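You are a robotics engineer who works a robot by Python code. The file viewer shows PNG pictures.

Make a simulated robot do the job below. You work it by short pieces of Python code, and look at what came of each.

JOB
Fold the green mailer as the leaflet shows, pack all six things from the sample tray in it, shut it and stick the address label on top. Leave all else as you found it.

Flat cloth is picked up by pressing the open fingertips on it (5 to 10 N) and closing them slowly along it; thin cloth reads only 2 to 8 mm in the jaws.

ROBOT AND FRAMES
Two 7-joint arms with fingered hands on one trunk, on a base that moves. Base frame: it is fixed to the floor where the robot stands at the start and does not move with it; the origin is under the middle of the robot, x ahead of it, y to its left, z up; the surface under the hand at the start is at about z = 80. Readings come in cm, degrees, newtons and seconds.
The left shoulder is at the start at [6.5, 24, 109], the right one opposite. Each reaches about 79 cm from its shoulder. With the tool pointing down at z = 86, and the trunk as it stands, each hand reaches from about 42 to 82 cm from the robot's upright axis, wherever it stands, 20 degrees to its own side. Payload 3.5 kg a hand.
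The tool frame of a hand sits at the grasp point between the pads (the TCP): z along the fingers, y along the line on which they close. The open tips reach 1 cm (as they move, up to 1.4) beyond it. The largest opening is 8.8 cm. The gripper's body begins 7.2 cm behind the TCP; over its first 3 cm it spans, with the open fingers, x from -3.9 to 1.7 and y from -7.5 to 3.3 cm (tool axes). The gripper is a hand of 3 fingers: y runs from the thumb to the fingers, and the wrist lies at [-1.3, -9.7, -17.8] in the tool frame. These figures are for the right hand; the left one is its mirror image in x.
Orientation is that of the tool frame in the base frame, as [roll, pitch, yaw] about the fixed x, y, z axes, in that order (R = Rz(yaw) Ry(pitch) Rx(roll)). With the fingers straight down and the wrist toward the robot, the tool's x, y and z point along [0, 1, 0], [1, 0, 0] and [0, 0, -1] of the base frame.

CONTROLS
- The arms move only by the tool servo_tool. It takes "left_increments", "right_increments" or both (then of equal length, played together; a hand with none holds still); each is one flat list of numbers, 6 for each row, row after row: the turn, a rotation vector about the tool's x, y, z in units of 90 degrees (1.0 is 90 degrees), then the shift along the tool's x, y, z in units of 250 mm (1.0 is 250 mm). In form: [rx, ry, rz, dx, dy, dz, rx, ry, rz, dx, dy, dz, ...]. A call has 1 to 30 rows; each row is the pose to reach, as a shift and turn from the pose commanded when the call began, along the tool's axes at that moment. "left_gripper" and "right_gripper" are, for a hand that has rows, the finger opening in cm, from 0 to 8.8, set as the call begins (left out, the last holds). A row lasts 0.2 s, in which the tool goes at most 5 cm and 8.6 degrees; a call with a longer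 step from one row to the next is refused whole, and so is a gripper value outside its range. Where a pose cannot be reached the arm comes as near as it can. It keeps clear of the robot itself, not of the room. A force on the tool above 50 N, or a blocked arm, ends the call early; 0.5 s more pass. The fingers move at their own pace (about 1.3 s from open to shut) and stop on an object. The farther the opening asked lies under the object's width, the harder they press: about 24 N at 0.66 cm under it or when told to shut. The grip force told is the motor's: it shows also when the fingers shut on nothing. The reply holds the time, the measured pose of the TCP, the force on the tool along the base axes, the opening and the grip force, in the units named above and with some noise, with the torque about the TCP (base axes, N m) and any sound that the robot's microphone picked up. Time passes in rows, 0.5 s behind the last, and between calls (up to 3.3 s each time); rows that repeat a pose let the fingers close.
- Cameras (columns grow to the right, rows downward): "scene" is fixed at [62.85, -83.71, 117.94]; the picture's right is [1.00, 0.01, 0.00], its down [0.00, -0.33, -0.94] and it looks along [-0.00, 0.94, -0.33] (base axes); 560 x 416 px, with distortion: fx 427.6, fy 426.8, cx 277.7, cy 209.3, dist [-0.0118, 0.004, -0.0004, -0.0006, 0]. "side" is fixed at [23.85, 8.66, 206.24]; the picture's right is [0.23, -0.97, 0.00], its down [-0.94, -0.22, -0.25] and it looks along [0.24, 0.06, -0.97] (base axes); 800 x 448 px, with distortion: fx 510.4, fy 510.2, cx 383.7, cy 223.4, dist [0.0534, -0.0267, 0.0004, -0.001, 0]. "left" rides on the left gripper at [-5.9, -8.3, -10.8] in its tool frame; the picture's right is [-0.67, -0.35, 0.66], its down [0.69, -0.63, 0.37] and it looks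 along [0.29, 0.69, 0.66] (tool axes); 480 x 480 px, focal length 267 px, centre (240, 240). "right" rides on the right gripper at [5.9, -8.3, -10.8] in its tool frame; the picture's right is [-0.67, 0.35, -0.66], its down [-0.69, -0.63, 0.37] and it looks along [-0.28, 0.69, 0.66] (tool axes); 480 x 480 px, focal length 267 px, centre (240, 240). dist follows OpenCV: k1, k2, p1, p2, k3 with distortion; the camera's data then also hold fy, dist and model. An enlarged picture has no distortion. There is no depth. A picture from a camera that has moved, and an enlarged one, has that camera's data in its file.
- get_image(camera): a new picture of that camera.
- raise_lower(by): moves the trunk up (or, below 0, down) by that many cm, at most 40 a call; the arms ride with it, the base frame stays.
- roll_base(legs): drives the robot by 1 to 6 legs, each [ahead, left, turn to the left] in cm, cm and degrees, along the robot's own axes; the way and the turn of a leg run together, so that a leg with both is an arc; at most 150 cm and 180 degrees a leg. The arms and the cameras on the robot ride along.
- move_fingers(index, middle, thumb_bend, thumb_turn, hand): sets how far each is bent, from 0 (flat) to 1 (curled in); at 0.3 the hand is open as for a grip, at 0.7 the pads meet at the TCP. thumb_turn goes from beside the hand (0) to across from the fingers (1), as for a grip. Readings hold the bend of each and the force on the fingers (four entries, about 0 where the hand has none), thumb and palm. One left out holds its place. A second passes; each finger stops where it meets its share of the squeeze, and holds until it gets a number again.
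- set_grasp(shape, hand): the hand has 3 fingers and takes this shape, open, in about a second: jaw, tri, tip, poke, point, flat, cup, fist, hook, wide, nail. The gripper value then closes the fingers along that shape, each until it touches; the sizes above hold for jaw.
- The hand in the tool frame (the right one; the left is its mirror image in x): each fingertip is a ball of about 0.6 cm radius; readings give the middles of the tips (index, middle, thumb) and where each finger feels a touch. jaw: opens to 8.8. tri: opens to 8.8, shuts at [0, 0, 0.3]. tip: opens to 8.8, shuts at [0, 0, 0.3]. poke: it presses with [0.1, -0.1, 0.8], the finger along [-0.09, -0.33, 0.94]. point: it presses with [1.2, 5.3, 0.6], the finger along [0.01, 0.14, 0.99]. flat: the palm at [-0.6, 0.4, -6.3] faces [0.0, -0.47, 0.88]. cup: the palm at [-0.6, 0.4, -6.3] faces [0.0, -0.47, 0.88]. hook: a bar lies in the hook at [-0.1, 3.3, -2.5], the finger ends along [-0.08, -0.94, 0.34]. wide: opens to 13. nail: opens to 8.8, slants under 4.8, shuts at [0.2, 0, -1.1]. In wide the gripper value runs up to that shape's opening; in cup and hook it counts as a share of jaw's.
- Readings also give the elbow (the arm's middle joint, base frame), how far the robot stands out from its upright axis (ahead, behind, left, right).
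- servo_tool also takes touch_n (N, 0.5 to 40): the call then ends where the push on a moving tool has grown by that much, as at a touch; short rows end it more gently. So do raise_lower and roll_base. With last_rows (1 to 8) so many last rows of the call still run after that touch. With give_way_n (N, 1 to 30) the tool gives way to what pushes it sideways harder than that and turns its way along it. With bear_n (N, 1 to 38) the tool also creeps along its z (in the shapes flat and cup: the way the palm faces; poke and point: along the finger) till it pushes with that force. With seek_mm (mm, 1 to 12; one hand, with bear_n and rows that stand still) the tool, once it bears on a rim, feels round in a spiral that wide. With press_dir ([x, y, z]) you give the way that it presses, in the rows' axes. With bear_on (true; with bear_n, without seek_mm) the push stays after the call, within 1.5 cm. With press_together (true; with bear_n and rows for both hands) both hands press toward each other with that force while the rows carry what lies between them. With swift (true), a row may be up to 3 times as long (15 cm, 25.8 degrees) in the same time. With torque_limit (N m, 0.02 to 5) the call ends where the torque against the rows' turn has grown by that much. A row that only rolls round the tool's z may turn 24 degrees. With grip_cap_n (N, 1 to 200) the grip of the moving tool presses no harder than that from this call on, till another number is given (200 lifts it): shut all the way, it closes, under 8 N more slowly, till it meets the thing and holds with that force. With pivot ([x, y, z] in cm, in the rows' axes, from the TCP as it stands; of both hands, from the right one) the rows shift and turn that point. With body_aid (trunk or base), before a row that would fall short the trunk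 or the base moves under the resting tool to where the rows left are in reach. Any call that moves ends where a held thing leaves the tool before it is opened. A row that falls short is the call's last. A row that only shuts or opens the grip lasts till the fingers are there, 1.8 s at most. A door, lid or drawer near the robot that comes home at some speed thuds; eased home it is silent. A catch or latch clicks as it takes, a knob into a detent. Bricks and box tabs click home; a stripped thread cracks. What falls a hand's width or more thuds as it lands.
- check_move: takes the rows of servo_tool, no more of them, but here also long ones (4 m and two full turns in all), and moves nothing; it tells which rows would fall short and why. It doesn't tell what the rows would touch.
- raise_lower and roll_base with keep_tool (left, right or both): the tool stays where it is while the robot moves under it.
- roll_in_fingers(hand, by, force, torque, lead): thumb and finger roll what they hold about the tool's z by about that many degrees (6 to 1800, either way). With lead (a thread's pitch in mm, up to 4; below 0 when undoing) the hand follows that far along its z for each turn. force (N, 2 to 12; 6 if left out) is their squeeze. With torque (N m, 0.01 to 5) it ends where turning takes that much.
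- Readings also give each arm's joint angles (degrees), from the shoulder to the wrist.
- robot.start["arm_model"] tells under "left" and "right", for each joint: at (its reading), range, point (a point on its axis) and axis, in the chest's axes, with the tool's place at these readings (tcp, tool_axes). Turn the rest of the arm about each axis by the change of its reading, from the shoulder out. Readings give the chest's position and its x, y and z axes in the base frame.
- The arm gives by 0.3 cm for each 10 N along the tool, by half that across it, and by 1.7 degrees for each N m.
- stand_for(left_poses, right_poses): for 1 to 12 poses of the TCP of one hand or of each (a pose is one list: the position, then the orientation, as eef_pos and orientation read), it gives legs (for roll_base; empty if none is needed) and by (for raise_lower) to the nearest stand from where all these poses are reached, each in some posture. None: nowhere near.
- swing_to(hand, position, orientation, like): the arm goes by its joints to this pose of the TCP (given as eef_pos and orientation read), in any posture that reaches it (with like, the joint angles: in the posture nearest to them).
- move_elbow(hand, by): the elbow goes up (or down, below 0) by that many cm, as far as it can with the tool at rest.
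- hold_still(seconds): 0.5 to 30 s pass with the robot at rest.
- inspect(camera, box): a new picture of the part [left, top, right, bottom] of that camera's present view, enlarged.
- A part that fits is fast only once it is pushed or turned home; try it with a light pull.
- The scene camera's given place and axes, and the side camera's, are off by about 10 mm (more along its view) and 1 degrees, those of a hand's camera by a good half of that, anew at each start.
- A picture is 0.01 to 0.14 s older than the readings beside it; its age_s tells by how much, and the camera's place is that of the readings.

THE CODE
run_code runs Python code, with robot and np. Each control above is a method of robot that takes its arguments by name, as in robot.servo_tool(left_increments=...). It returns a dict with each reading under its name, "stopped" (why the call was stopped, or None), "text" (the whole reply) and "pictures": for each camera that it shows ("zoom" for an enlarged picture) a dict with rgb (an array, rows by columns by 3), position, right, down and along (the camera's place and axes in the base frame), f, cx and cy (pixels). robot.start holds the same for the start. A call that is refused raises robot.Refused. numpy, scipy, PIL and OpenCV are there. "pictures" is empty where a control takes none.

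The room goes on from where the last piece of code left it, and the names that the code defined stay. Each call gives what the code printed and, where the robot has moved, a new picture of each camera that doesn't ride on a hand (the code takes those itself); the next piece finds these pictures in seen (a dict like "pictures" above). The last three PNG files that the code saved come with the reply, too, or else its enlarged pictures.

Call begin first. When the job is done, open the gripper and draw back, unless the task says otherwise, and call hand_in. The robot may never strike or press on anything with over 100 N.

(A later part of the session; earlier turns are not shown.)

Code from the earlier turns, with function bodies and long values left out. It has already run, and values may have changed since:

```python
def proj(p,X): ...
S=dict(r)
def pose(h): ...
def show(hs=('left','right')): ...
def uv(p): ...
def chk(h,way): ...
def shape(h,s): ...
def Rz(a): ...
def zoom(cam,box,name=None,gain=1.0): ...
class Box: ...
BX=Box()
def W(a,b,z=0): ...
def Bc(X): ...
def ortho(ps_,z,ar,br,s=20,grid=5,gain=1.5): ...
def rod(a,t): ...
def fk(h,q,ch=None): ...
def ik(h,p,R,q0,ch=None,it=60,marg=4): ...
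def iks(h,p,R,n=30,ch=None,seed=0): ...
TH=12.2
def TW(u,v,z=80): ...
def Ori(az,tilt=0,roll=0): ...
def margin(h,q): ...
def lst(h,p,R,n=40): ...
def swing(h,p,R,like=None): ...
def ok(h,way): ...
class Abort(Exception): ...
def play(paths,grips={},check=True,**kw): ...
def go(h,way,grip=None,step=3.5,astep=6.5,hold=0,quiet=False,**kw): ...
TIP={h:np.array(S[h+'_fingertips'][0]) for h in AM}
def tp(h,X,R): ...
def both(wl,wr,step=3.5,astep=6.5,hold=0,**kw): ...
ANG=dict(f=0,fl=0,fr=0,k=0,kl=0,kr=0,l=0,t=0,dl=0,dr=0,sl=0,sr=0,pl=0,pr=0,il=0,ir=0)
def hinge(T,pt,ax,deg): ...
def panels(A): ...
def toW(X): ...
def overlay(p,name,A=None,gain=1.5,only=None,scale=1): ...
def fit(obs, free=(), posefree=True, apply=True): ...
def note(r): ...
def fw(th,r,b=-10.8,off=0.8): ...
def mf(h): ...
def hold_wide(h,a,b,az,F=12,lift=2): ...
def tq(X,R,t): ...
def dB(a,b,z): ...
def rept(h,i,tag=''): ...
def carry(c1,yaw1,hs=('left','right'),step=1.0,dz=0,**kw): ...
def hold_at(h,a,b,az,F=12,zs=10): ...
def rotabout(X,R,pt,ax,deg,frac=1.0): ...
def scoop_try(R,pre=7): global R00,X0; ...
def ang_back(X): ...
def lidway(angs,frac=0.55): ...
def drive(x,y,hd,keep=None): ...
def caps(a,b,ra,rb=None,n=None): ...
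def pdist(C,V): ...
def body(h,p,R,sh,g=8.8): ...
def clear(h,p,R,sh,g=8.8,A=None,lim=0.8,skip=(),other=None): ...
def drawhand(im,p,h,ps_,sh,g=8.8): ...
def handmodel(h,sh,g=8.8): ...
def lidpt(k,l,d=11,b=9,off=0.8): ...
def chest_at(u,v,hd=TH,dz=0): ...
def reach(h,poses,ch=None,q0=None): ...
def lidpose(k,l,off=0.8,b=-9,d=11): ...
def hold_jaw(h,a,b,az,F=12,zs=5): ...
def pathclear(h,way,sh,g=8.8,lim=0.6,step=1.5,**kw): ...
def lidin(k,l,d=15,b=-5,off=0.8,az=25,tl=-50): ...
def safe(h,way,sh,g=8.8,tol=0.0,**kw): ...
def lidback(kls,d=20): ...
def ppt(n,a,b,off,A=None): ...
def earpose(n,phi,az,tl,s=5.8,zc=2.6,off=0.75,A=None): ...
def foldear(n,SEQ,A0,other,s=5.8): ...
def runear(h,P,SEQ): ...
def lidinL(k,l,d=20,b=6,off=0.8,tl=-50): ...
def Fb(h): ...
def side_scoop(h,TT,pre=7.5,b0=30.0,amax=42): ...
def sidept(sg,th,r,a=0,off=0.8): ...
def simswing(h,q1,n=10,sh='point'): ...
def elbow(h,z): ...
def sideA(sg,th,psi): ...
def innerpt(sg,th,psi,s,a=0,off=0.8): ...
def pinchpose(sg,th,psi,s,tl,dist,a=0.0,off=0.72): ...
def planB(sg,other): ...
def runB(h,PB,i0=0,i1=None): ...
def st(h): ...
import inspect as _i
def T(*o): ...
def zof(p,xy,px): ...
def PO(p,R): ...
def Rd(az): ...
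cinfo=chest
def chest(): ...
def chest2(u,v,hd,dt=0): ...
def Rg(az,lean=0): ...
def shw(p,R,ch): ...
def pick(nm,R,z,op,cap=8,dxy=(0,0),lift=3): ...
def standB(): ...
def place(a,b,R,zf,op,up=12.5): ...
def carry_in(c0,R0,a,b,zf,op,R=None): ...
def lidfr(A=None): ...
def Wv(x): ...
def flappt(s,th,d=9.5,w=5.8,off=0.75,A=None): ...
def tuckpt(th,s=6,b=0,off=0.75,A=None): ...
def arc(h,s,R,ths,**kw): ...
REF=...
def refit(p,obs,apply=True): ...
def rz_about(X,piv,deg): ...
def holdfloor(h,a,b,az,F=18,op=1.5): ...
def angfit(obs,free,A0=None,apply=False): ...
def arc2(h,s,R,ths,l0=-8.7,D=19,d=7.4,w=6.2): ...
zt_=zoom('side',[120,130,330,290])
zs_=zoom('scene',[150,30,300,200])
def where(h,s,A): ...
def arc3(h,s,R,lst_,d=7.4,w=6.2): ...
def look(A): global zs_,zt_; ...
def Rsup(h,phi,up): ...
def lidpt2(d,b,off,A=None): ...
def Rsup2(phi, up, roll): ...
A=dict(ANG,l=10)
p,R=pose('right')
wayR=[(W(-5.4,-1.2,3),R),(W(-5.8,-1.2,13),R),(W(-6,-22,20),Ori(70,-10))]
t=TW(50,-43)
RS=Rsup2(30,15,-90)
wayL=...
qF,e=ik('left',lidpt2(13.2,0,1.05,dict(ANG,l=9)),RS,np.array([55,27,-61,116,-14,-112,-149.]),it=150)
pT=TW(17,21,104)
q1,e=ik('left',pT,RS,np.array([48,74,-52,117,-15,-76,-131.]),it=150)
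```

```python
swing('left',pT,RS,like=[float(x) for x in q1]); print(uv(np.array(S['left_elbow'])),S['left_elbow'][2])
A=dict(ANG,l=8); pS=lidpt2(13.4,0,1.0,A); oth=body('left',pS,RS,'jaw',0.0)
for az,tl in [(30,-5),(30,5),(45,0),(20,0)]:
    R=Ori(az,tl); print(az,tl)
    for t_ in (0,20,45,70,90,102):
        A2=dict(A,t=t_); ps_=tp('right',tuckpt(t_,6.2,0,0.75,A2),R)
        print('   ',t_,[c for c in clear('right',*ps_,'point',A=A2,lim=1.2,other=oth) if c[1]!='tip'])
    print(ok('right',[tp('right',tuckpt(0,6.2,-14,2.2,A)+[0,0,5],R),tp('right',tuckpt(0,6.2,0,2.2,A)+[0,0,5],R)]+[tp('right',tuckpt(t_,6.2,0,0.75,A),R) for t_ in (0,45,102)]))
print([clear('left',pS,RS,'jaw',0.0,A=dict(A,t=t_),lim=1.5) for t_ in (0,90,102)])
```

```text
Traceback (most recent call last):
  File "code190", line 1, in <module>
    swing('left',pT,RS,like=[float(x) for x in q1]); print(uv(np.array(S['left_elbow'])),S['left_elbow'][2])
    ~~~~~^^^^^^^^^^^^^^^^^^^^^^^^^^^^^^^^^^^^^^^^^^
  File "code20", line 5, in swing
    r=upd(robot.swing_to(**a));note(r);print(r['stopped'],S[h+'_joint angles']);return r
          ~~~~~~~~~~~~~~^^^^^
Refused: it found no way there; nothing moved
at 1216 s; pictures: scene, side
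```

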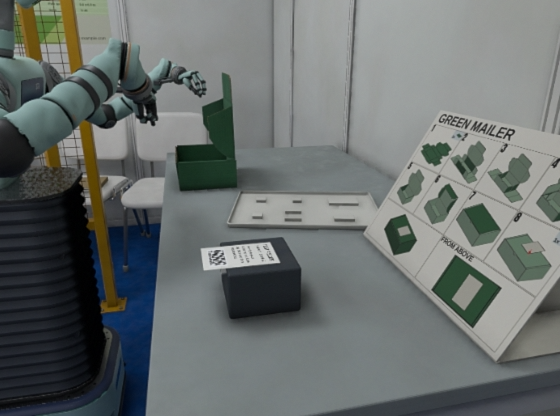

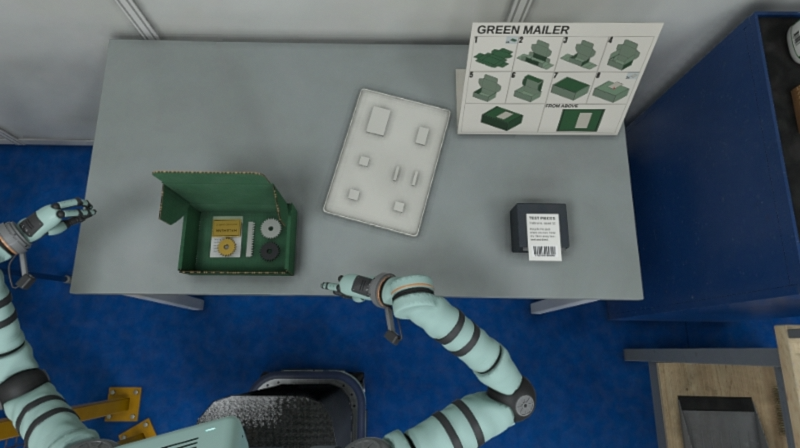

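```python
q0L=np.array(S['left_joint angles'])
for fr in (0.42,1.0):
    qm=q0L+(q1-q0L)*fr; r=fk('left',qm); swing('left',r[0],r[1],like=[float(x) for x in qm]); print(uv(pose('left')[0]),pose('left')[0][2],uv(np.array(S['left_elbow'])),S['left_elbow'][2])
A=dict(ANG,l=8); pS=lidpt2(13.4,0,1.0,A); oth=body('left',pS,RS,'jaw',0.0)
for az,tl in [(30,-5),(30,5),(45,0),(20,0)]:
    R=Ori(az,tl); print(az,tl)
    for t_ in (0,20,45,70,90,102):
        A2=dict(A,t=t_); ps_=tp('right',tuckpt(t_,6.2,0,0.75,A2),R)
        print('   ',t_,[c for c in clear('right',*ps_,'point',A=A2,lim=1.2,other=oth) if c[1]!='tip'])
    print(ok('right',[tp('right',tuckpt(0,6.2,-14,2.2,A)+[0,0,5],R),tp('right',tuckpt(0,6.2,0,2.2,A)+[0,0,5],R)]+[tp('right',tuckpt(t_,6.2,0,0.75,A),R) for t_ in (0,45,102)]))
print([clear('left',pS,RS,'jaw',0.0,A=dict(A,t=t_),lim=1.5) for t_ in (0,90,102)])
```

```text
None [42.7, 65.1, -12.9, 99.6, 66.9, -75.4, -63.1]
[ 7.52 21.56] 96.82 [  1.22 -20.29] 99.99
Traceback (most recent call last):
  File "code191", line 3, in <module>
    qm=q0L+(q1-q0L)*fr; r=fk('left',qm); swing('left',r[0],r[1],like=[float(x) for x in qm]); print(uv(pose('left')[0]),pose('left')[0][2],uv(np.array(S['left_elbow'])),S['left_elbow'][2])
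                                         ~~~~~^^^^^^^^^^^^^^^^^^^^^^^^^^^^^^^^^^^^^^^^^^^^^^
  File "code20", line 5, in swing
    r=upd(robot.swing_to(**a));note(r);print(r['stopped'],S[h+'_joint angles']);return r
          ~~~~~~~~~~~~~~^^^^^
Refused: it found no way there; nothing moved
at 1219 s; pictures: scene, side
```

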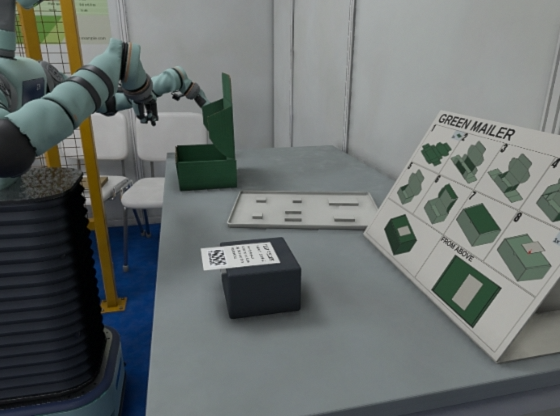

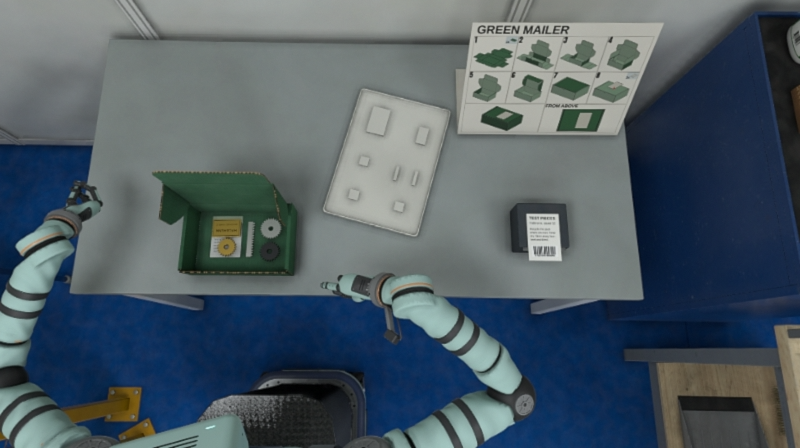

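```python
q0L=np.array(S['left_joint angles'])
way=[fk('left',q0L+(q1-q0L)*f)[:2] for f in np.linspace(0.15,1,7)]
print(ok('left',way))
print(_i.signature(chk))
for fr in (0.35,0.6,0.8):
    qm=q0L+(q1-q0L)*fr; print(fr,np.round(qm))
print(ok('left',way+[(W(-3.5,20,21),RS),(W(-3.5,3,21),RS),(lidpt2(13.4,0,1.0),RS)]))
```

```text
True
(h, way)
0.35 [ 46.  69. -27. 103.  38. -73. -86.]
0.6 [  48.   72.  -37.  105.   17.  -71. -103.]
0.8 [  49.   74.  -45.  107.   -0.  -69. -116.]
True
at 1219 s; pictures: scene, side
```

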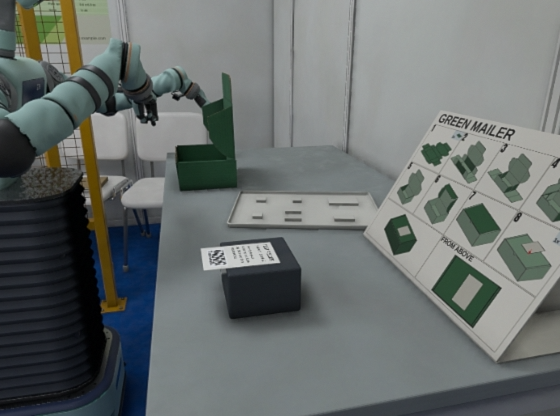

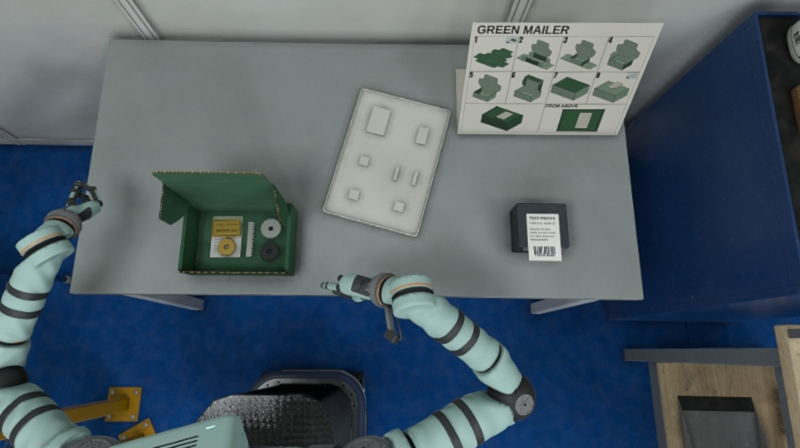

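```python
for i in (0,2,4,6):
    go('left',way[max(0,i-1):i+1],quiet=True); print(S['stopped'],S['left_joint angles'],uv(np.array(S['left_elbow'])),S['left_elbow'][2],S['left_contact_force'])
A=dict(ANG,l=8); pS=lidpt2(13.4,0,1.0,A); oth=body('left',pS,RS,'jaw',0.0)
print([clear('left',pS,RS,'jaw',0.0,A=dict(A,t=t_),lim=1.5) for t_ in (0,90,102)])
for az,tl in [(30,-5),(30,5),(45,0),(20,0)]:
    R=Ori(az,tl); print(az,tl)
    for t_ in (0,20,45,70,90,102):
        A2=dict(A,t=t_); ps_=tp('right',tuckpt(t_,6.2,0,0.75,A2),R)
        print('   ',t_,[c for c in clear('right',*ps_,'point',A=A2,lim=1.2,other=oth) if c[1]!='tip'])
    print(ok('right',[tp('right',tuckpt(0,6.2,-14,2.2,A)+[0,0,5],R),tp('right',tuckpt(0,6.2,0,2.2,A)+[0,0,5],R)]+[tp('right',tuckpt(t_,6.2,0,0.75,A),R) for t_ in (0,45,102)]))
```

```text
None [43.2, 67.2, -18.2, 102.4, 54.2, -74.9, -72.6] [  0.82 -20.35] 100.8 [0.0, 0.5, 0.4]
None [46.2, 70.5, -30.2, 105.1, 31.5, -73.5, -91.2] [  0.76 -19.95] 102.48 [0.5, -0.1, 0.1]
None [49.3, 73.7, -42.8, 107.3, 7.1, -70.7, -109.4] [  0.12 -20.06] 103.63 [0.2, 0.5, 0.3]
None [52.0, 77.0, -55.0, 110.5, -16.7, -69.5, -127.8] [ -0.29 -20.37] 104.97 [-0.3, -0.4, 0.5]
[[(-0.4, 'middle', 'l'), (-0.2, 'index', 'l'), (0.4, 'thumb', 'l'), (1.3, 'index', 't')], [(-0.4, 'middle', 'l'), (-0.2, 'index', 'l'), (0.4, 'thumb', 'l'), (1.2, 'index', 't')], [(-0.4, 'middle', 'l'), (-0.2, 'index', 'l'), (0.4, 'thumb', 'l'), (0.5, 'thumb', 't'), (1.0, 'index', 't'), (1.1, 'palm', 't')]]
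30 -5
    0 [(-0.2, 'index', 't'), (0.4, 'middle', 't'), (1.2, 'thumb', 't')]
    20 [(0.3, 'index', 't'), (0.5, 'middle', 't'), (1.1, 'thumb', 't')]
    45 [(0.8, 'index', 't'), (1.0, 'middle', 't')]
    70 [(1.1, 'index', 't')]
    90 []
    102 [(2.2, 'index', 'O:thumb')]
True
30 5
    0 [(0.0, 'index', 't'), (0.7, 'middle', 't'), (1.1, 'thumb', 't')]
    20 [(0.5, 'index', 't'), (0.9, 'middle', 't'), (1.2, 'thumb', 't')]
    45 [(0.9, 'index', 't')]
    70 [(1.2, 'index', 't')]
    90 []
    102 [(1.2, 'index', 't'), (2.2, 'index', 'O:thumb')]
True
45 0
    0 [(-0.0, 'index', 't'), (0.3, 'middle', 't'), (0.9, 'thumb', 't')]
    20 [(0.4, 'index', 't'), (0.7, 'middle', 't'), (0.9, 'thumb', 't')]
    45 [(0.9, 'index', 't')]
    70 [(1.2, 'index', 't')]
    90 []
    102 [(1.2, 'index', 't'), (2.2, 'index', 'O:thumb')]
True
20 0
    0 [(-0.1, 'index', 't'), (0.9, 'middle', 't')]
    20 [(0.4, 'index', 't'), (0.9, 'middle', 't'), (1.2, 'thumb', 't')]
    45 [(0.8, 'index', 't')]
    70 [(1.1, 'index', 't')]
    90 []
    102 [(1.2, 'index', 't'), (2.2, 'index', 'O:thumb')]
True
at 1227 s; pictures: scene, side
```

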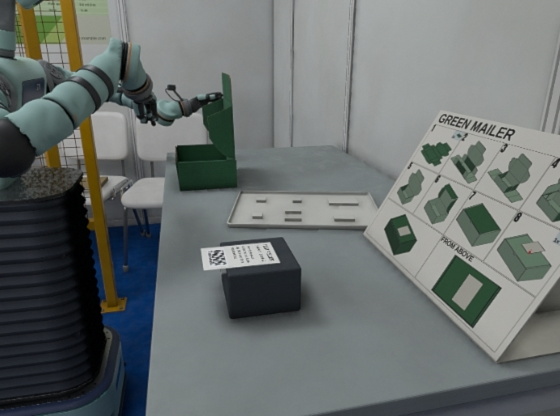

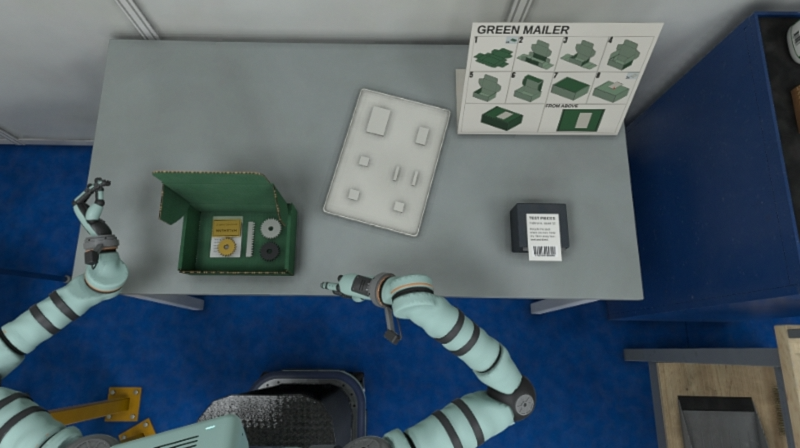

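```python
A=dict(ANG,l=8); pS=lidpt2(13.8,0,1.4,A)
RP=Ori(20,0)
wayR=[tp('right',W(-2,-24,36),Ori(45,-10)),tp('right',tuckpt(0,6.2,-14,2.4,A)+[0,0,6],RP),tp('right',tuckpt(0,6.2,0,2.4,A)+[0,0,6],RP),tp('right',tuckpt(0,6.2,0,2.0,A),RP)]
safe('right',wayR,'point'); go('right',wayR); print(S['right_joint angles'],S['right_contact_force'])
wayL=[(W(-3.5,22,22),RS),(W(-3.5,3,21),RS),(W(3,0,21.5),RS)]
safe('left',wayL,'jaw',0.0,other=body('right',*pose('right'),'point'))
go('left',wayL[:2]); print(uv(np.array(S['left_elbow'])),S['left_elbow'][2],S['left_joint angles'])
go('left',wayL[2:]); go('left',[(pS,RS)],step=0.8,hold=1); print(uv(np.array(S['left_elbow'])),S['left_elbow'][2],S['left_finger forces'],Fb('left'))
look(A)
```

```text
pathclear {('middle', 't'): (0.4, 37)}
[112.4, 28.6, -59.2, 69.7, 101.0, -99.9, 75.5] [0.1, 0.7, 0.8]
pathclear {}
[ 10.56 -15.37] 91.94 [49.2, 43.3, -60.3, 129.2, -12.0, -112.0, -145.0]
[ 13.99 -10.62] 95.22 [0.0, 0.0, 0.0, 0.0, 0.0, 0.0] [-0.23 -0.56  0.3 ]
at 1236 s; pictures: scene, side, a.png, b.png
```

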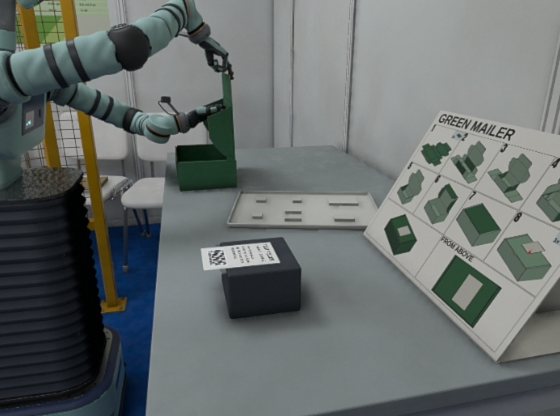

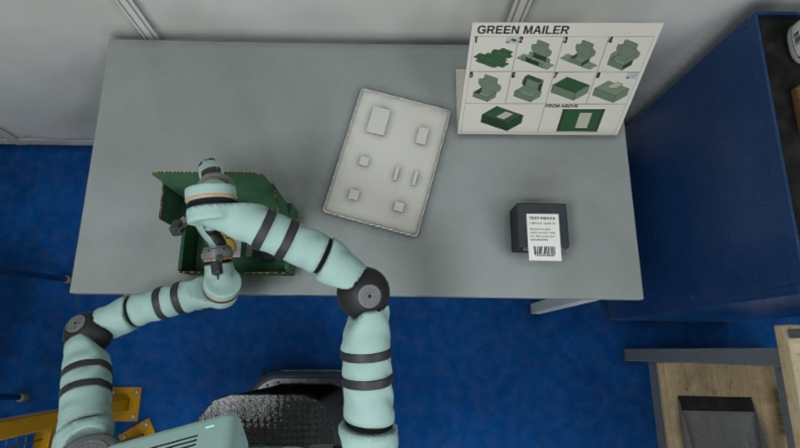

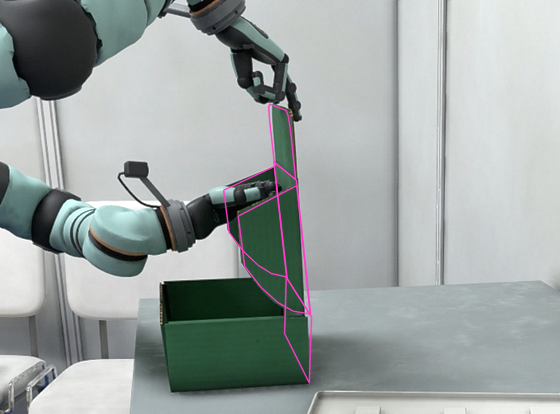

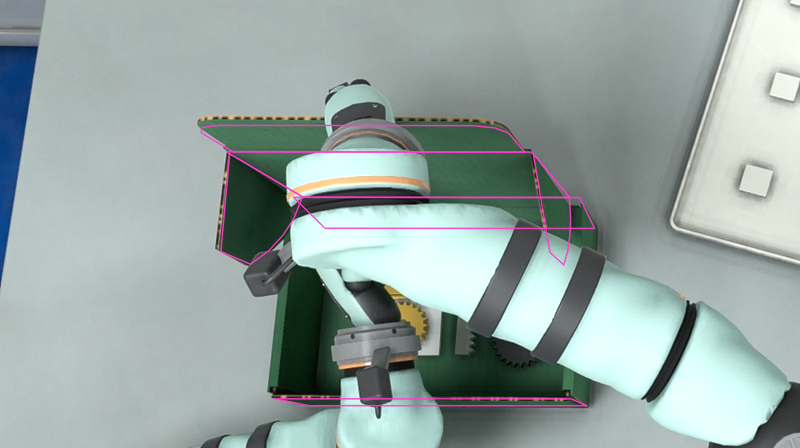

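```python
def tarc(ts,l=8,s=6.2):
    A=dict(ANG,l=l)
    go('right',[tp('right',tuckpt(t_,s,0,0.75,A),RP) for t_ in ts],step=0.7,hold=2,quiet=True)
    print(ts[-1],'F',np.round(Fb('right'),1),S['right_finger forces'][:2],'| sup',np.round(Fb('left'),1),S['left_finger forces'],S['stopped'])
tarc([0,8,16]); tarc([24,32]); tarc([41,50])
look(dict(ANG,l=8,t=50))
```

```text
16 F [3.2 0.1 0.1] [3.3, 0.0] | sup [-5.  -0.2 -0.4] [0.0, 0.0, 0.0, 0.1, 0.0, 0.0] None
32 F [4.1 0.7 0.7] [3.9, 0.0] | sup [-4.4 -1.  -2.4] [0.0, 0.0, 0.0, 0.0, 0.1, 0.1] None
50 F [5.1 0.8 1. ] [4.8, 0.0] | sup [-5.8 -1.  -3.8] [0.0, 0.1, 0.0, 0.1, 0.0, 0.1] None
at 1241 s; pictures: scene, side, a.png, b.png
```

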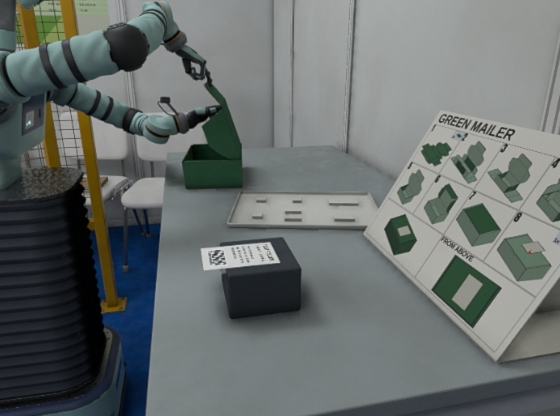

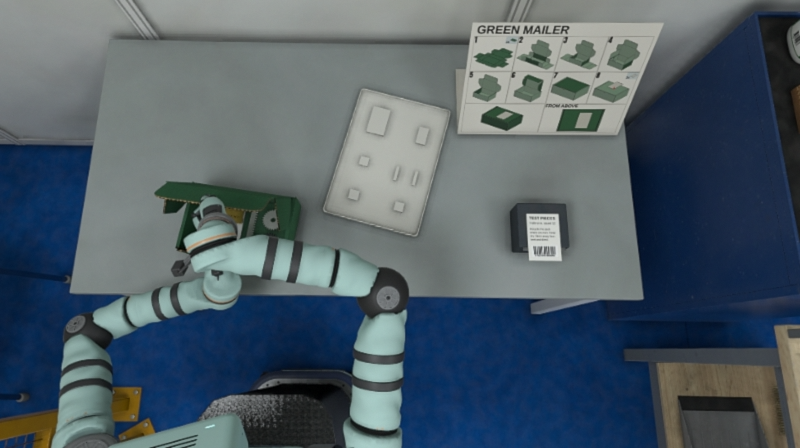

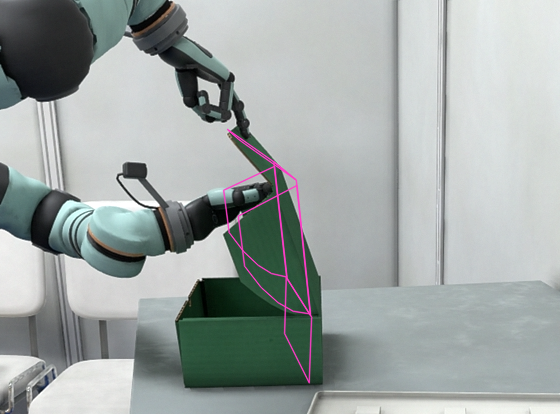

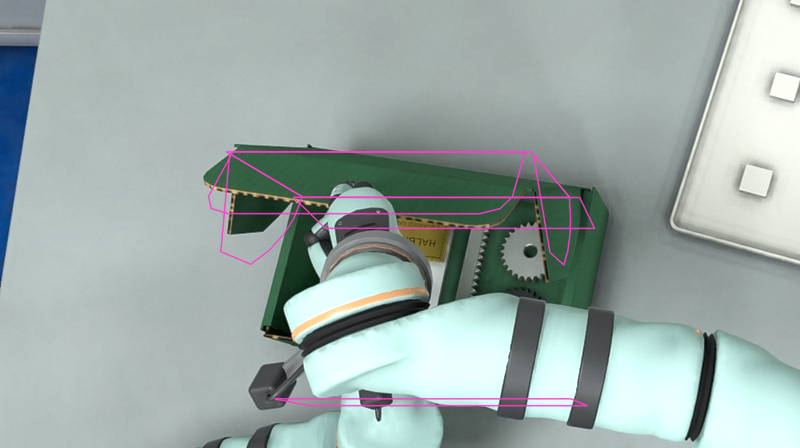

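```python
def fit2(obs,free,A0=None,apply=False,pose_free=True):
    from scipy.optimize import least_squares
    A0=dict(A0 or ANG); c0=BX.c.copy(); y0=BX.yaw
    def f(x):
        A=dict(A0,**dict(zip(free,x[3:]))); P=panels(A); r=[]
        for p,n,i,q in obs:
            v=P[n][i] if isinstance(n,str) else np.array(n,float)
            X=c0+np.array([x[0],x[1],0])+Rz(y0+x[2])@v
            r+=list((np.ravel(proj(p,X))-np.array(q))*np.linalg.norm(X-np.array(p['position']))/p['f'])
        if not pose_free: r+=list(100*np.array(x[:3]))
        return r
    s=least_squares(f,[0,0,0]+[A0[k]+1.0 for k in free]); out={k:round(float(v),1) for k,v in zip(free,s.x[3:])}
    c=c0+np.array([s.x[0],s.x[1],0]); print(out,'c',c,'uv',uv(c),'yaw',round(y0+s.x[2],1),'res',np.round(s.fun,2))
    if apply: ANG.update(out); BX.c=c; BX.yaw=float(y0+s.x[2])
    return dict(A0,**out)
A1=fit2([(zs_,REF['fr0'],0,(183,387)),(zs_,REF['br0'],0,(323,383)),(zt_,REF['br0'],0,(608,203)),(zt_,REF['tl_f'],0,(263,326)),(zt_,REF['grey'],0,(530,251)),
 (zt_,'t',2,(205,180)),(zt_,'t',5,(500,225)),(zt_,'dl',5,(230,233)),(zt_,'dr',5,(547,278)),(zs_,'dr',5,(224,234))],('l','t','dl','dr'),A0=dict(ANG,l=20,t=30),apply=True)
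look(ANG)
def wheret(A=None):
    A=A or ANG; tipR=pose('right')[0]+pose('right')[1]@TIP['right']; H,u,n=lidfr(A); x=Bc(tipR)-H-15.85*u; r=np.hypot(x@u,x@n)
    print('pusher s %.1f ang %.1f b %.1f'%(r,np.degrees(np.arctan2(x@n,x@u))+np.degrees(np.arcsin(0.75/r)),x[1]))
    x=Bc(pose('left')[0])-H; print('support d %.1f off %.1f b %.1f'%(x@u,x@n,x[1]))
wheret()
```

```text
{'l': 23.7, 't': 19.7, 'dl': 78.1, 'dr': 83.4} c [44.91 49.11 80.  ] uv [41.02 16.08] yaw 4.9 res [ 0.04  0.27  0.08  0.33  0.14  0.78 -0.13  0.16 -0.05 -0.27  0.31  0.21 -0.53 -0.26  0.04 -0.1  -0.07 -0.11  0.33  0.51]
pusher s 6.4 ang 22.6 b -0.2
support d 14.7 off 0.9 b 0.3
at 1241 s; pictures: a.png, b.png
```

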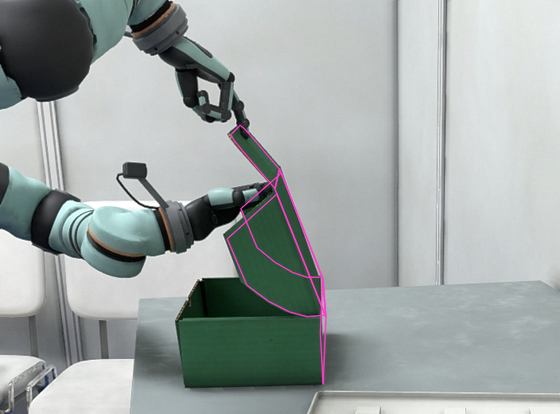

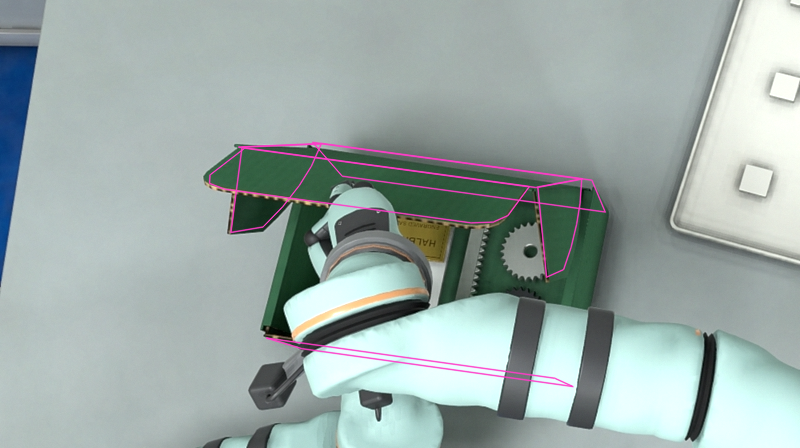

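```python
H,u,n=lidfr(ANG); pS=pose('left')[0].copy(); uW=Wv(H+u)-Wv(H)
def tstep(ts,ss,dS,l=None):
    global pS
    A=dict(ANG) if l is None else dict(ANG,l=l)
    wr=[tp('right',tuckpt(t_,s,0,0.75,A),RP) for t_,s in zip(ts,ss)]
    wl=[(pS+uW*dS*(i+1)/len(ts),RS) for i in range(len(ts))]; pS=wl[-1][0]
    both(wl,wr,step=0.6,hold=2)
    print(ts[-1],'F',np.round(Fb('right'),1),S['right_finger forces'][:2],'| sup',np.round(Fb('left'),1),S['stopped'])
tstep([28,34],[6.25,6.1],-0.35); tstep([40,46],[6.0,5.9],-0.25)
look(dict(ANG,t=46))
```

```text
34 F [4.4 0.8 2.4] [4.8, 0.0] | sup [-7.6 -1.4  0.5] None
46 F [ 3.8 -0.4  3.5] [4.5, 0.0] | sup [-6.4  0.7  0.5] None
at 1244 s; pictures: scene, side, a.png, b.png
```

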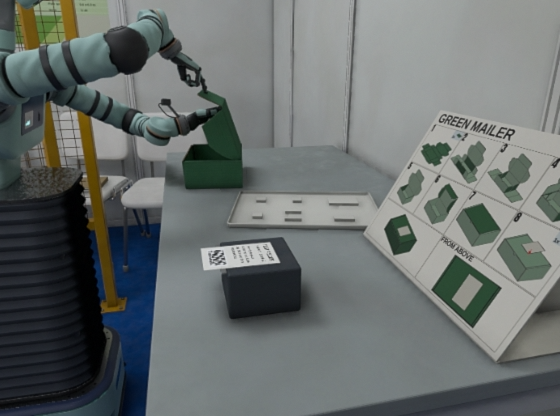

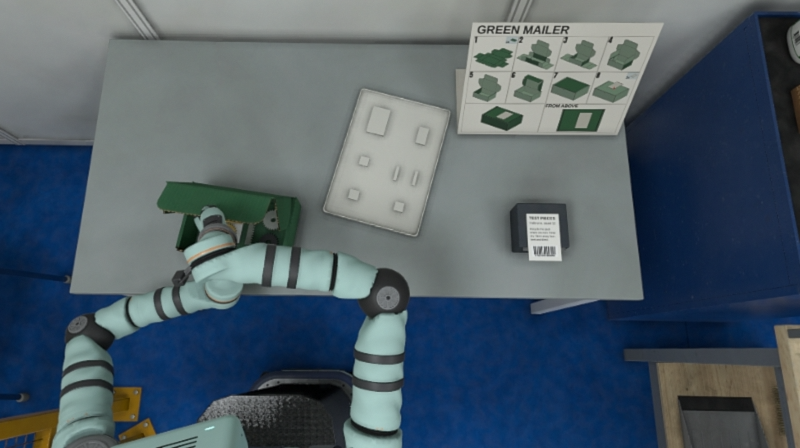

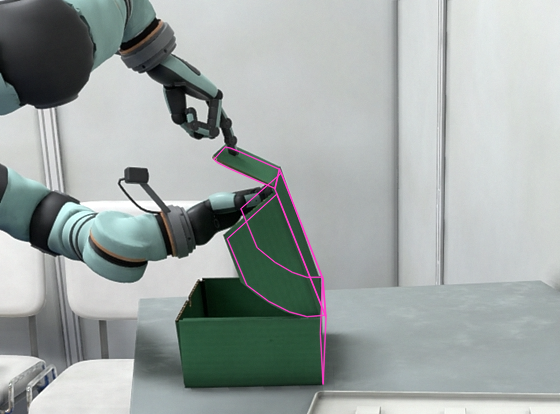

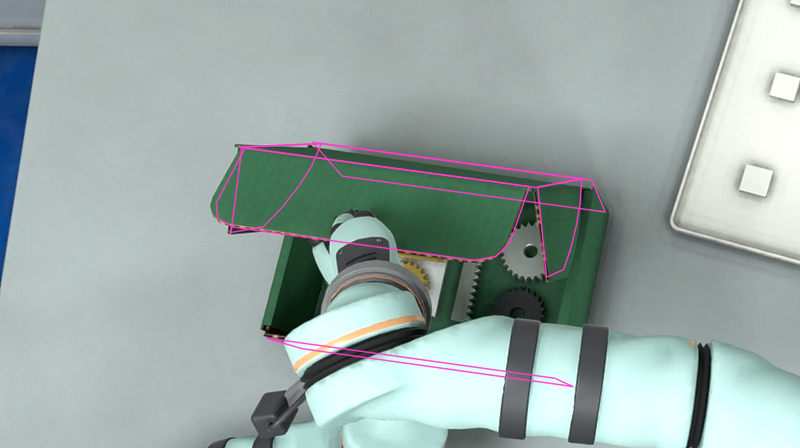

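```python
tstep([53,60],[5.85,5.8],-0.5); tstep([66,72,78],[5.8,5.8,5.8],-0.8)
A=dict(ANG,t=78); print(clear('left',pS,RS,'jaw',0.0,A=A,lim=2)); print(clear('left',pS,RS,'jaw',0.0,A=dict(A,t=90),lim=2))
print(clear('right',*pose('right'),'point',A=A,lim=2,other=body('left',pS,RS,'jaw',0.0)))
look(A); wheret(A)
```

```text
60 F [ 2.7 -0.8  3.6] [4.2, 0.0] | sup [-5.9 -0.3  0.4] None
78 F [ 1.3 -0.9  4.8] [4.0, 0.0] | sup [-3.6  0.2  0.3] None
[(-0.4, 'index', 'l'), (-0.2, 'middle', 'l'), (0.2, 'thumb', 'l'), (1.9, 'index', 't')]
[(-0.4, 'index', 'l'), (-0.2, 'middle', 'l'), (0.2, 'thumb', 'l'), (0.8, 'thumb', 't'), (1.4, 'palm', 't'), (1.5, 'index', 't')]
[(0.1, 'tip', 't'), (1.3, 'index', 't'), (2.8, 'tip', 'O:thumb')]
pusher s 6.0 ang 77.3 b 0.2
support d 12.7 off 1.0 b 0.1
at 1247 s; pictures: scene, side, a.png, b.png
```

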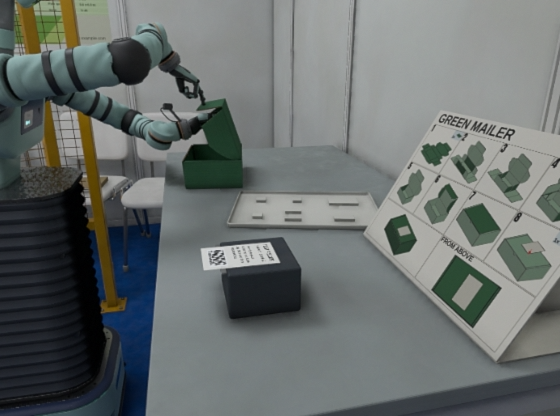

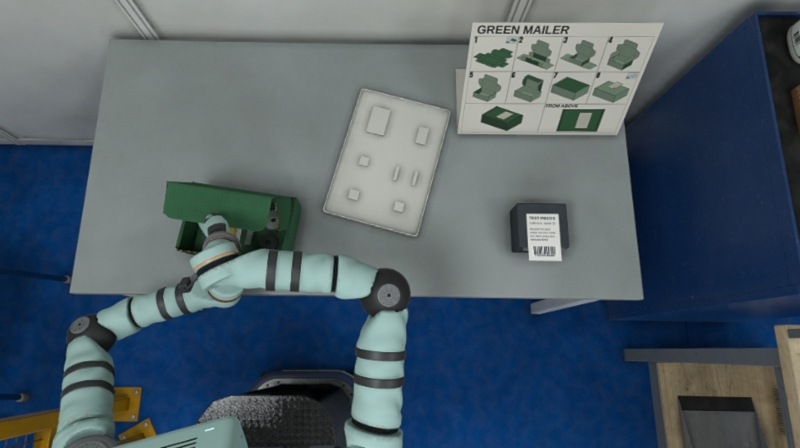

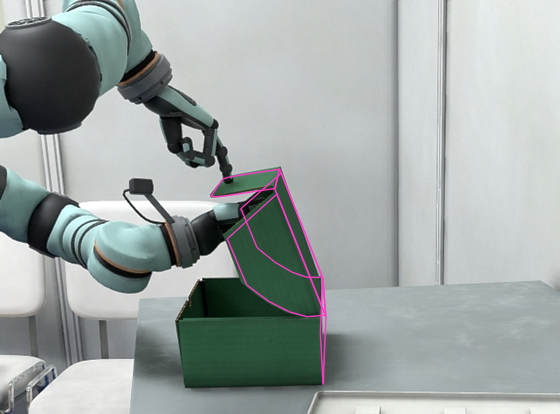

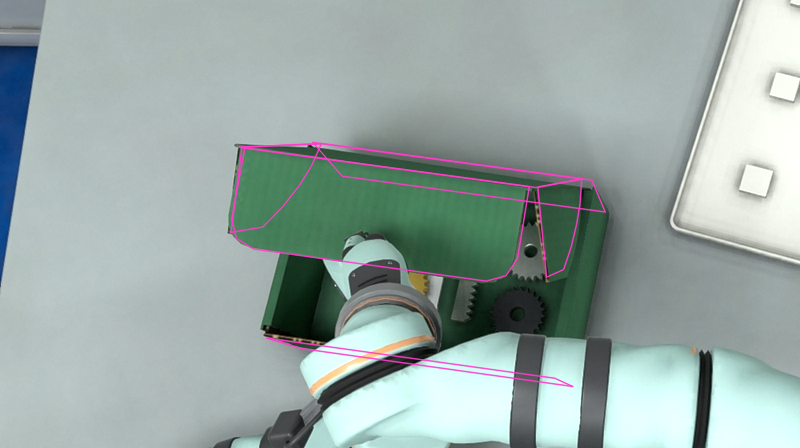

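```python
print(clear('left',pS-2.0*uW,RS,'jaw',0.0,A=dict(ANG,t=105),lim=2))
print(clear('right',*tp('right',tuckpt(105,5.8,0,0.75),RP),'point',A=dict(ANG,t=105),lim=2,other=body('left',pS-2.0*uW,RS,'jaw',0.0)))
tstep([83,88],[5.8,5.8],-0.9); tstep([93,98],[5.8,5.8],-0.7)
look(dict(ANG,t=98)); wheret()
```

```text
[(-0.4, 'index', 'l'), (-0.2, 'middle', 'l'), (0.2, 'thumb', 'l'), (0.9, 'thumb', 't'), (1.5, 'flange', 'f'), (1.5, 'palm', 't'), (1.8, 'index', 't')]
[(-0.0, 'tip', 't'), (1.0, 'index', 't'), (1.9, 'tip', 'O:thumb'), (2.7, 'thumb', 'O:cam')]
88 F [0.1 0.4 4. ] [3.6, 0.0] | sup [-2.6  0.1  0.2] None
98 F [-0.5  1.1  3.5] [3.0, 0.1] | sup [-0.8  0.3 -0.8] None
pusher s 5.8 ang 97.6 b 0.1
support d 11.1 off 0.9 b 0.1
at 1250 s; pictures: scene, side, a.png, b.png
```

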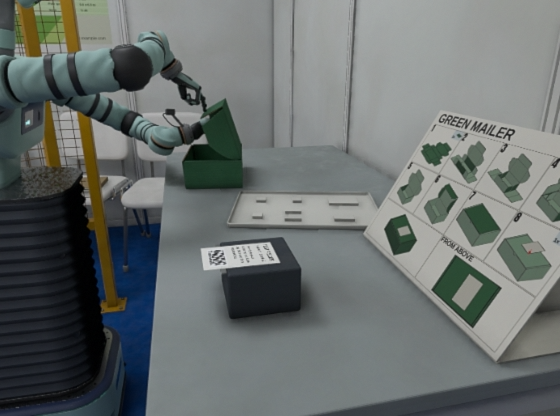

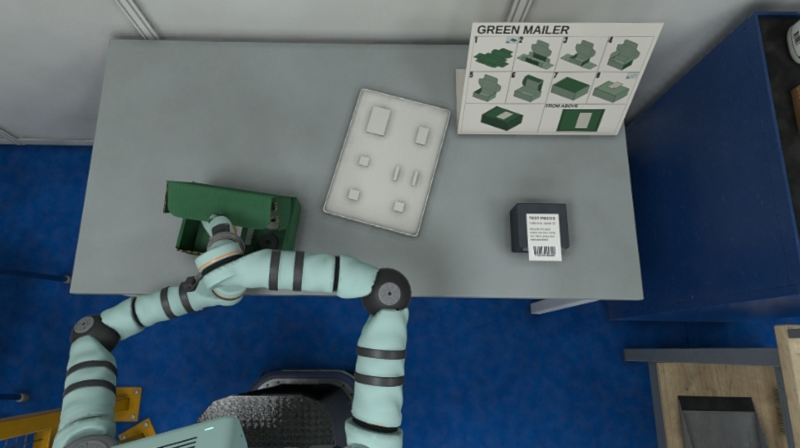

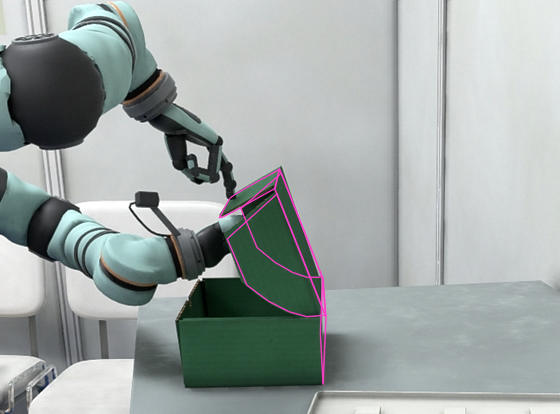

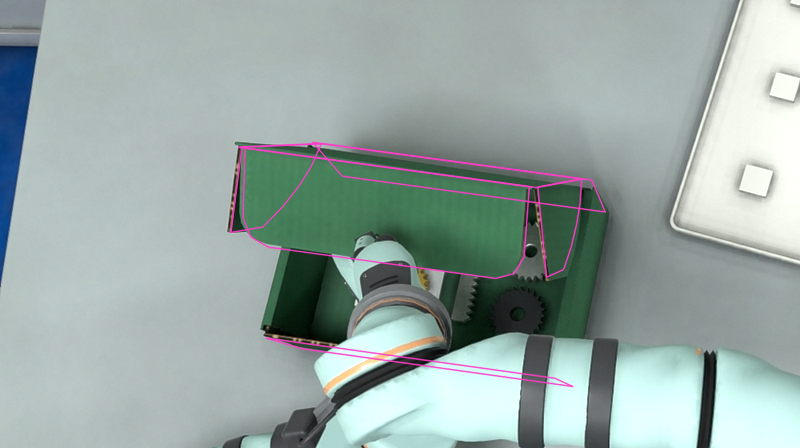

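```python
tstep([102,106],[5.8,5.8],-0.4)
zs0=zoom('scene',[150,30,300,200]); overlay(zs0,'c.png',A=dict(ANG,t=106),only=('l','t','dl','dr','k'))
go('right',[tp('right',tuckpt(t_,5.8,0,0.75,dict(ANG,l=l_)),RP) for t_,l_ in [(98,23),(90,21),(80,18),(70,15),(55,12)]],step=0.8)
print(Fb('right'),Fb('left'))
p,R=pose('right'); go('right',[(p+[0,0,4],R),(p+(W(-4,-26,2)-W(0,0,0)),Ori(50,-10))])
p,R=pose('left'); go('left',[(p+(W(-7,0,0.5)-W(0,0,0)),R),(W(-8,6,21),R)])
look(dict(ANG,t=73,l=10))
```

```text
106 F [-1.3 -0.8  3.4] [2.9, 0.1] | sup [-0.  -0.1  0.1] None
[ 0.74 -0.77 -0.2 ] [ 0.23 -0.82 -0.1 ]
at 1259 s; pictures: scene, side, c.png, a.png, b.png
```

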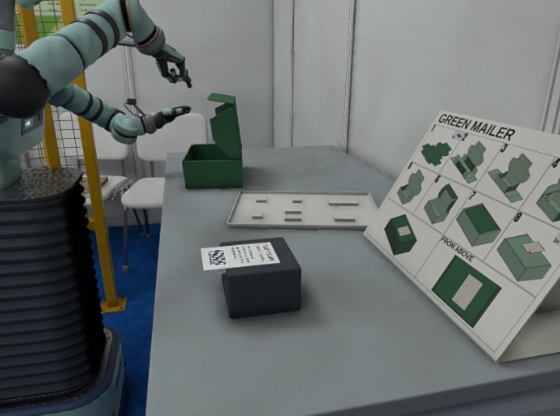

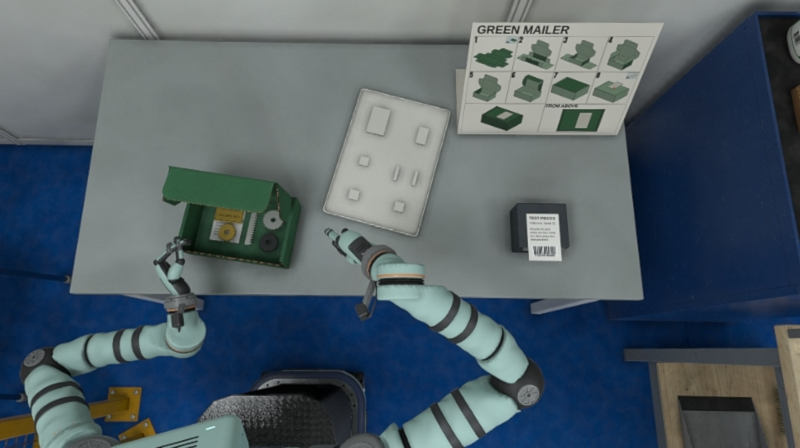

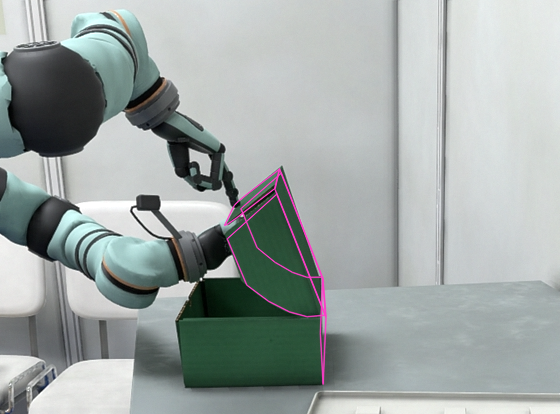

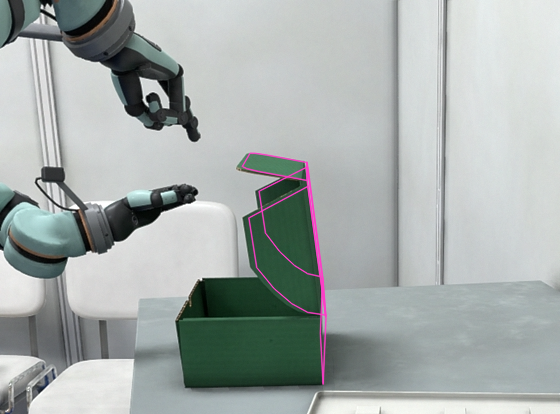

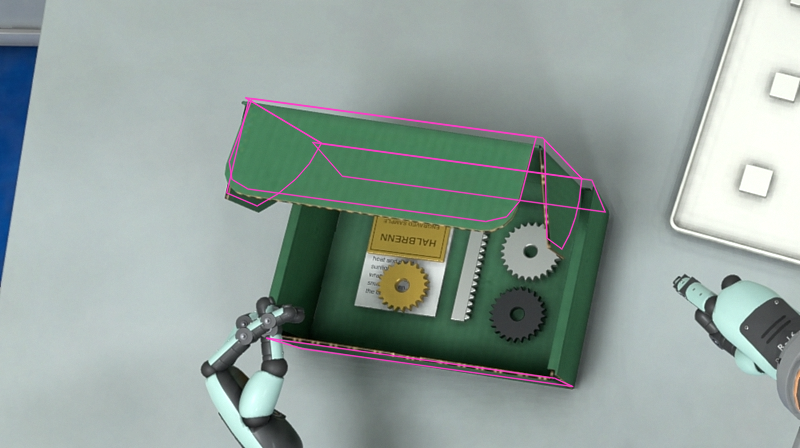

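```python
go('left',[(TW(20,10,103),RS),(pT,RS)],quiet=True); qa=np.array(S['left_joint angles']); print(qa)
qb=np.array([40,54,10,95,120,-81,-10.])
way=[fk('left',qa+(qb-qa)*f)[:2] for f in np.linspace(0.1,1,10)]
print([np.round(np.r_[uv(p),p[2]]) for p,R in way]); pathclear('left',way,'jaw',0.0,lim=3)
go('left',way,quiet=True); print(S['left_joint angles'],uv(np.array(S['left_elbow'])))
zs_=zoom('scene',[165,80,265,200],'a.png',gain=1.6); zt_=zoom('side',[150,160,320,280],'b.png',gain=1.5)
```

```text
[  51.5   76.5  -53.4  110.3  -15.9  -68.8 -130.1]
[array([ 14.,  22., 105.]), array([ 12.,  23., 104.]), array([ 10.,  23., 103.]), array([  9.,  23., 101.]), array([ 9., 22., 98.]), array([11., 21., 97.]), array([13., 20., 96.]), array([16., 19., 97.]), array([18., 17., 99.]), array([ 20.,  14., 103.])]
pathclear {}
Traceback (most recent call last):
  File "code201", line 5, in <module>
    go('left',way,quiet=True); print(S['left_joint angles'],uv(np.array(S['left_elbow'])))
    ~~^^^^^^^^^^^^^^^^^^^^^^^
  File "code22", line 20, in go
    r=play({h:path},{h:grip},**kw)
  File "code22", line 9, in play
    if 'fall short' in t: raise Abort('of %d: '%len(idx)+t.split('fingertips')[0])
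                          ^^^^^^^^^^^^^^^^^^^^^^^^^^^^^^^^^^^^^^^^^^^^^^^^^^^^^^^^
Abort: of 30: left hand would fall short: row 22, 23, 24 (row 22: joint 3, 5 at its end (1 is at the shoulder); short by 0.1 cm and 11.0 degrees; another posture of the arm reaches the last pose; with body_aid the robot looks for a place from which the rows are in reach)
left
at 1262 s; pictures: scene, side
```

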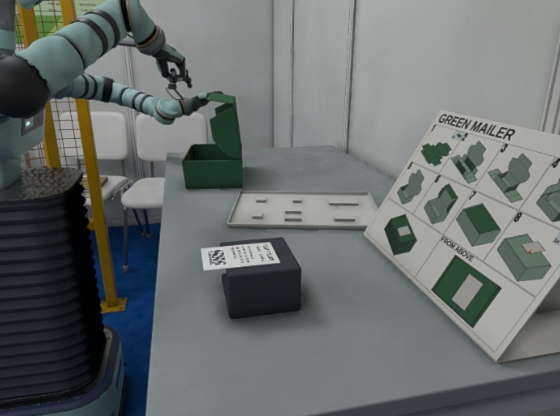

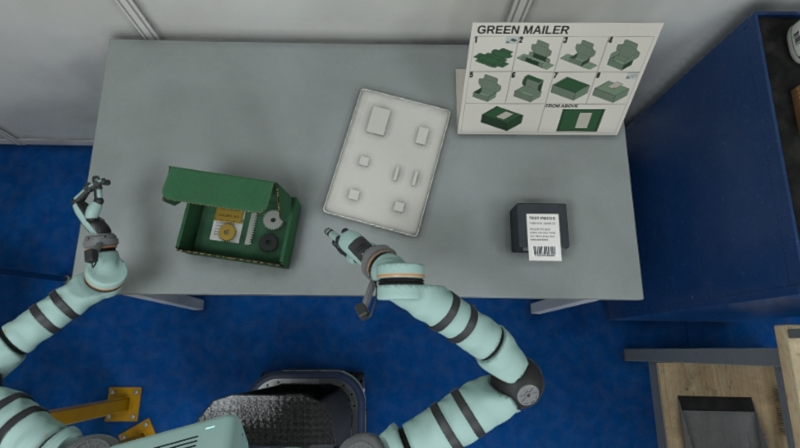

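```python
def jpath(h,qb,n=4):
    qa=np.array(S[h+'_joint angles'])
    for f in np.linspace(1/n,1,n):
        qm=qa+(qb-qa)*f; r=fk(h,qm)
        try: swing(h,r[0],r[1],like=[float(x) for x in qm])
        except robot.Refused as e:
            print('swing refused, servo'); go(h,[(r[0],r[1])],quiet=True); print(S[h+'_joint angles'])
        print('   ',uv(pose(h)[0]),pose(h)[0][2],uv(np.array(S[h+'_elbow'])),S[h+'_elbow'][2])
        if np.abs(np.array(S[h+'_joint angles'])-qm).max()>30: raise Abort('posture off')
jpath('left',qb,5)
zs_=zoom('scene',[165,80,265,200],'a.png',gain=1.6); zt_=zoom('side',[150,160,320,280],'b.png',gain=1.5)
```

```text
None [48.2, 71.6, -39.2, 108.0, 11.2, -71.6, -107.0]
    [11.7  22.78] 103.88 [  0.38 -19.87] 102.8
None [49.9, 71.8, -33.6, 105.6, 39.5, -72.7, -77.7]
    [ 8.81 22.91] 100.59 [  0.54 -19.49] 103.39
None [45.1, 64.7, -16.7, 102.1, 66.3, -75.7, -56.4]
    [10.65 21.49] 96.91 [  1.58 -19.15] 100.23
None [42.7, 63.3, -6.9, 99.0, 94.1, -73.7, -33.0]
    [15.99 18.71] 96.97 [  1.41 -19.76] 99.61
None [39.9, 75.6, -10.2, 95.8, 135.4, -55.2, -26.2]
    [20.3  14.52] 102.85 [ -1.15 -22.89] 104.13
at 1269 s; pictures: scene, side, a.png, b.png
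```

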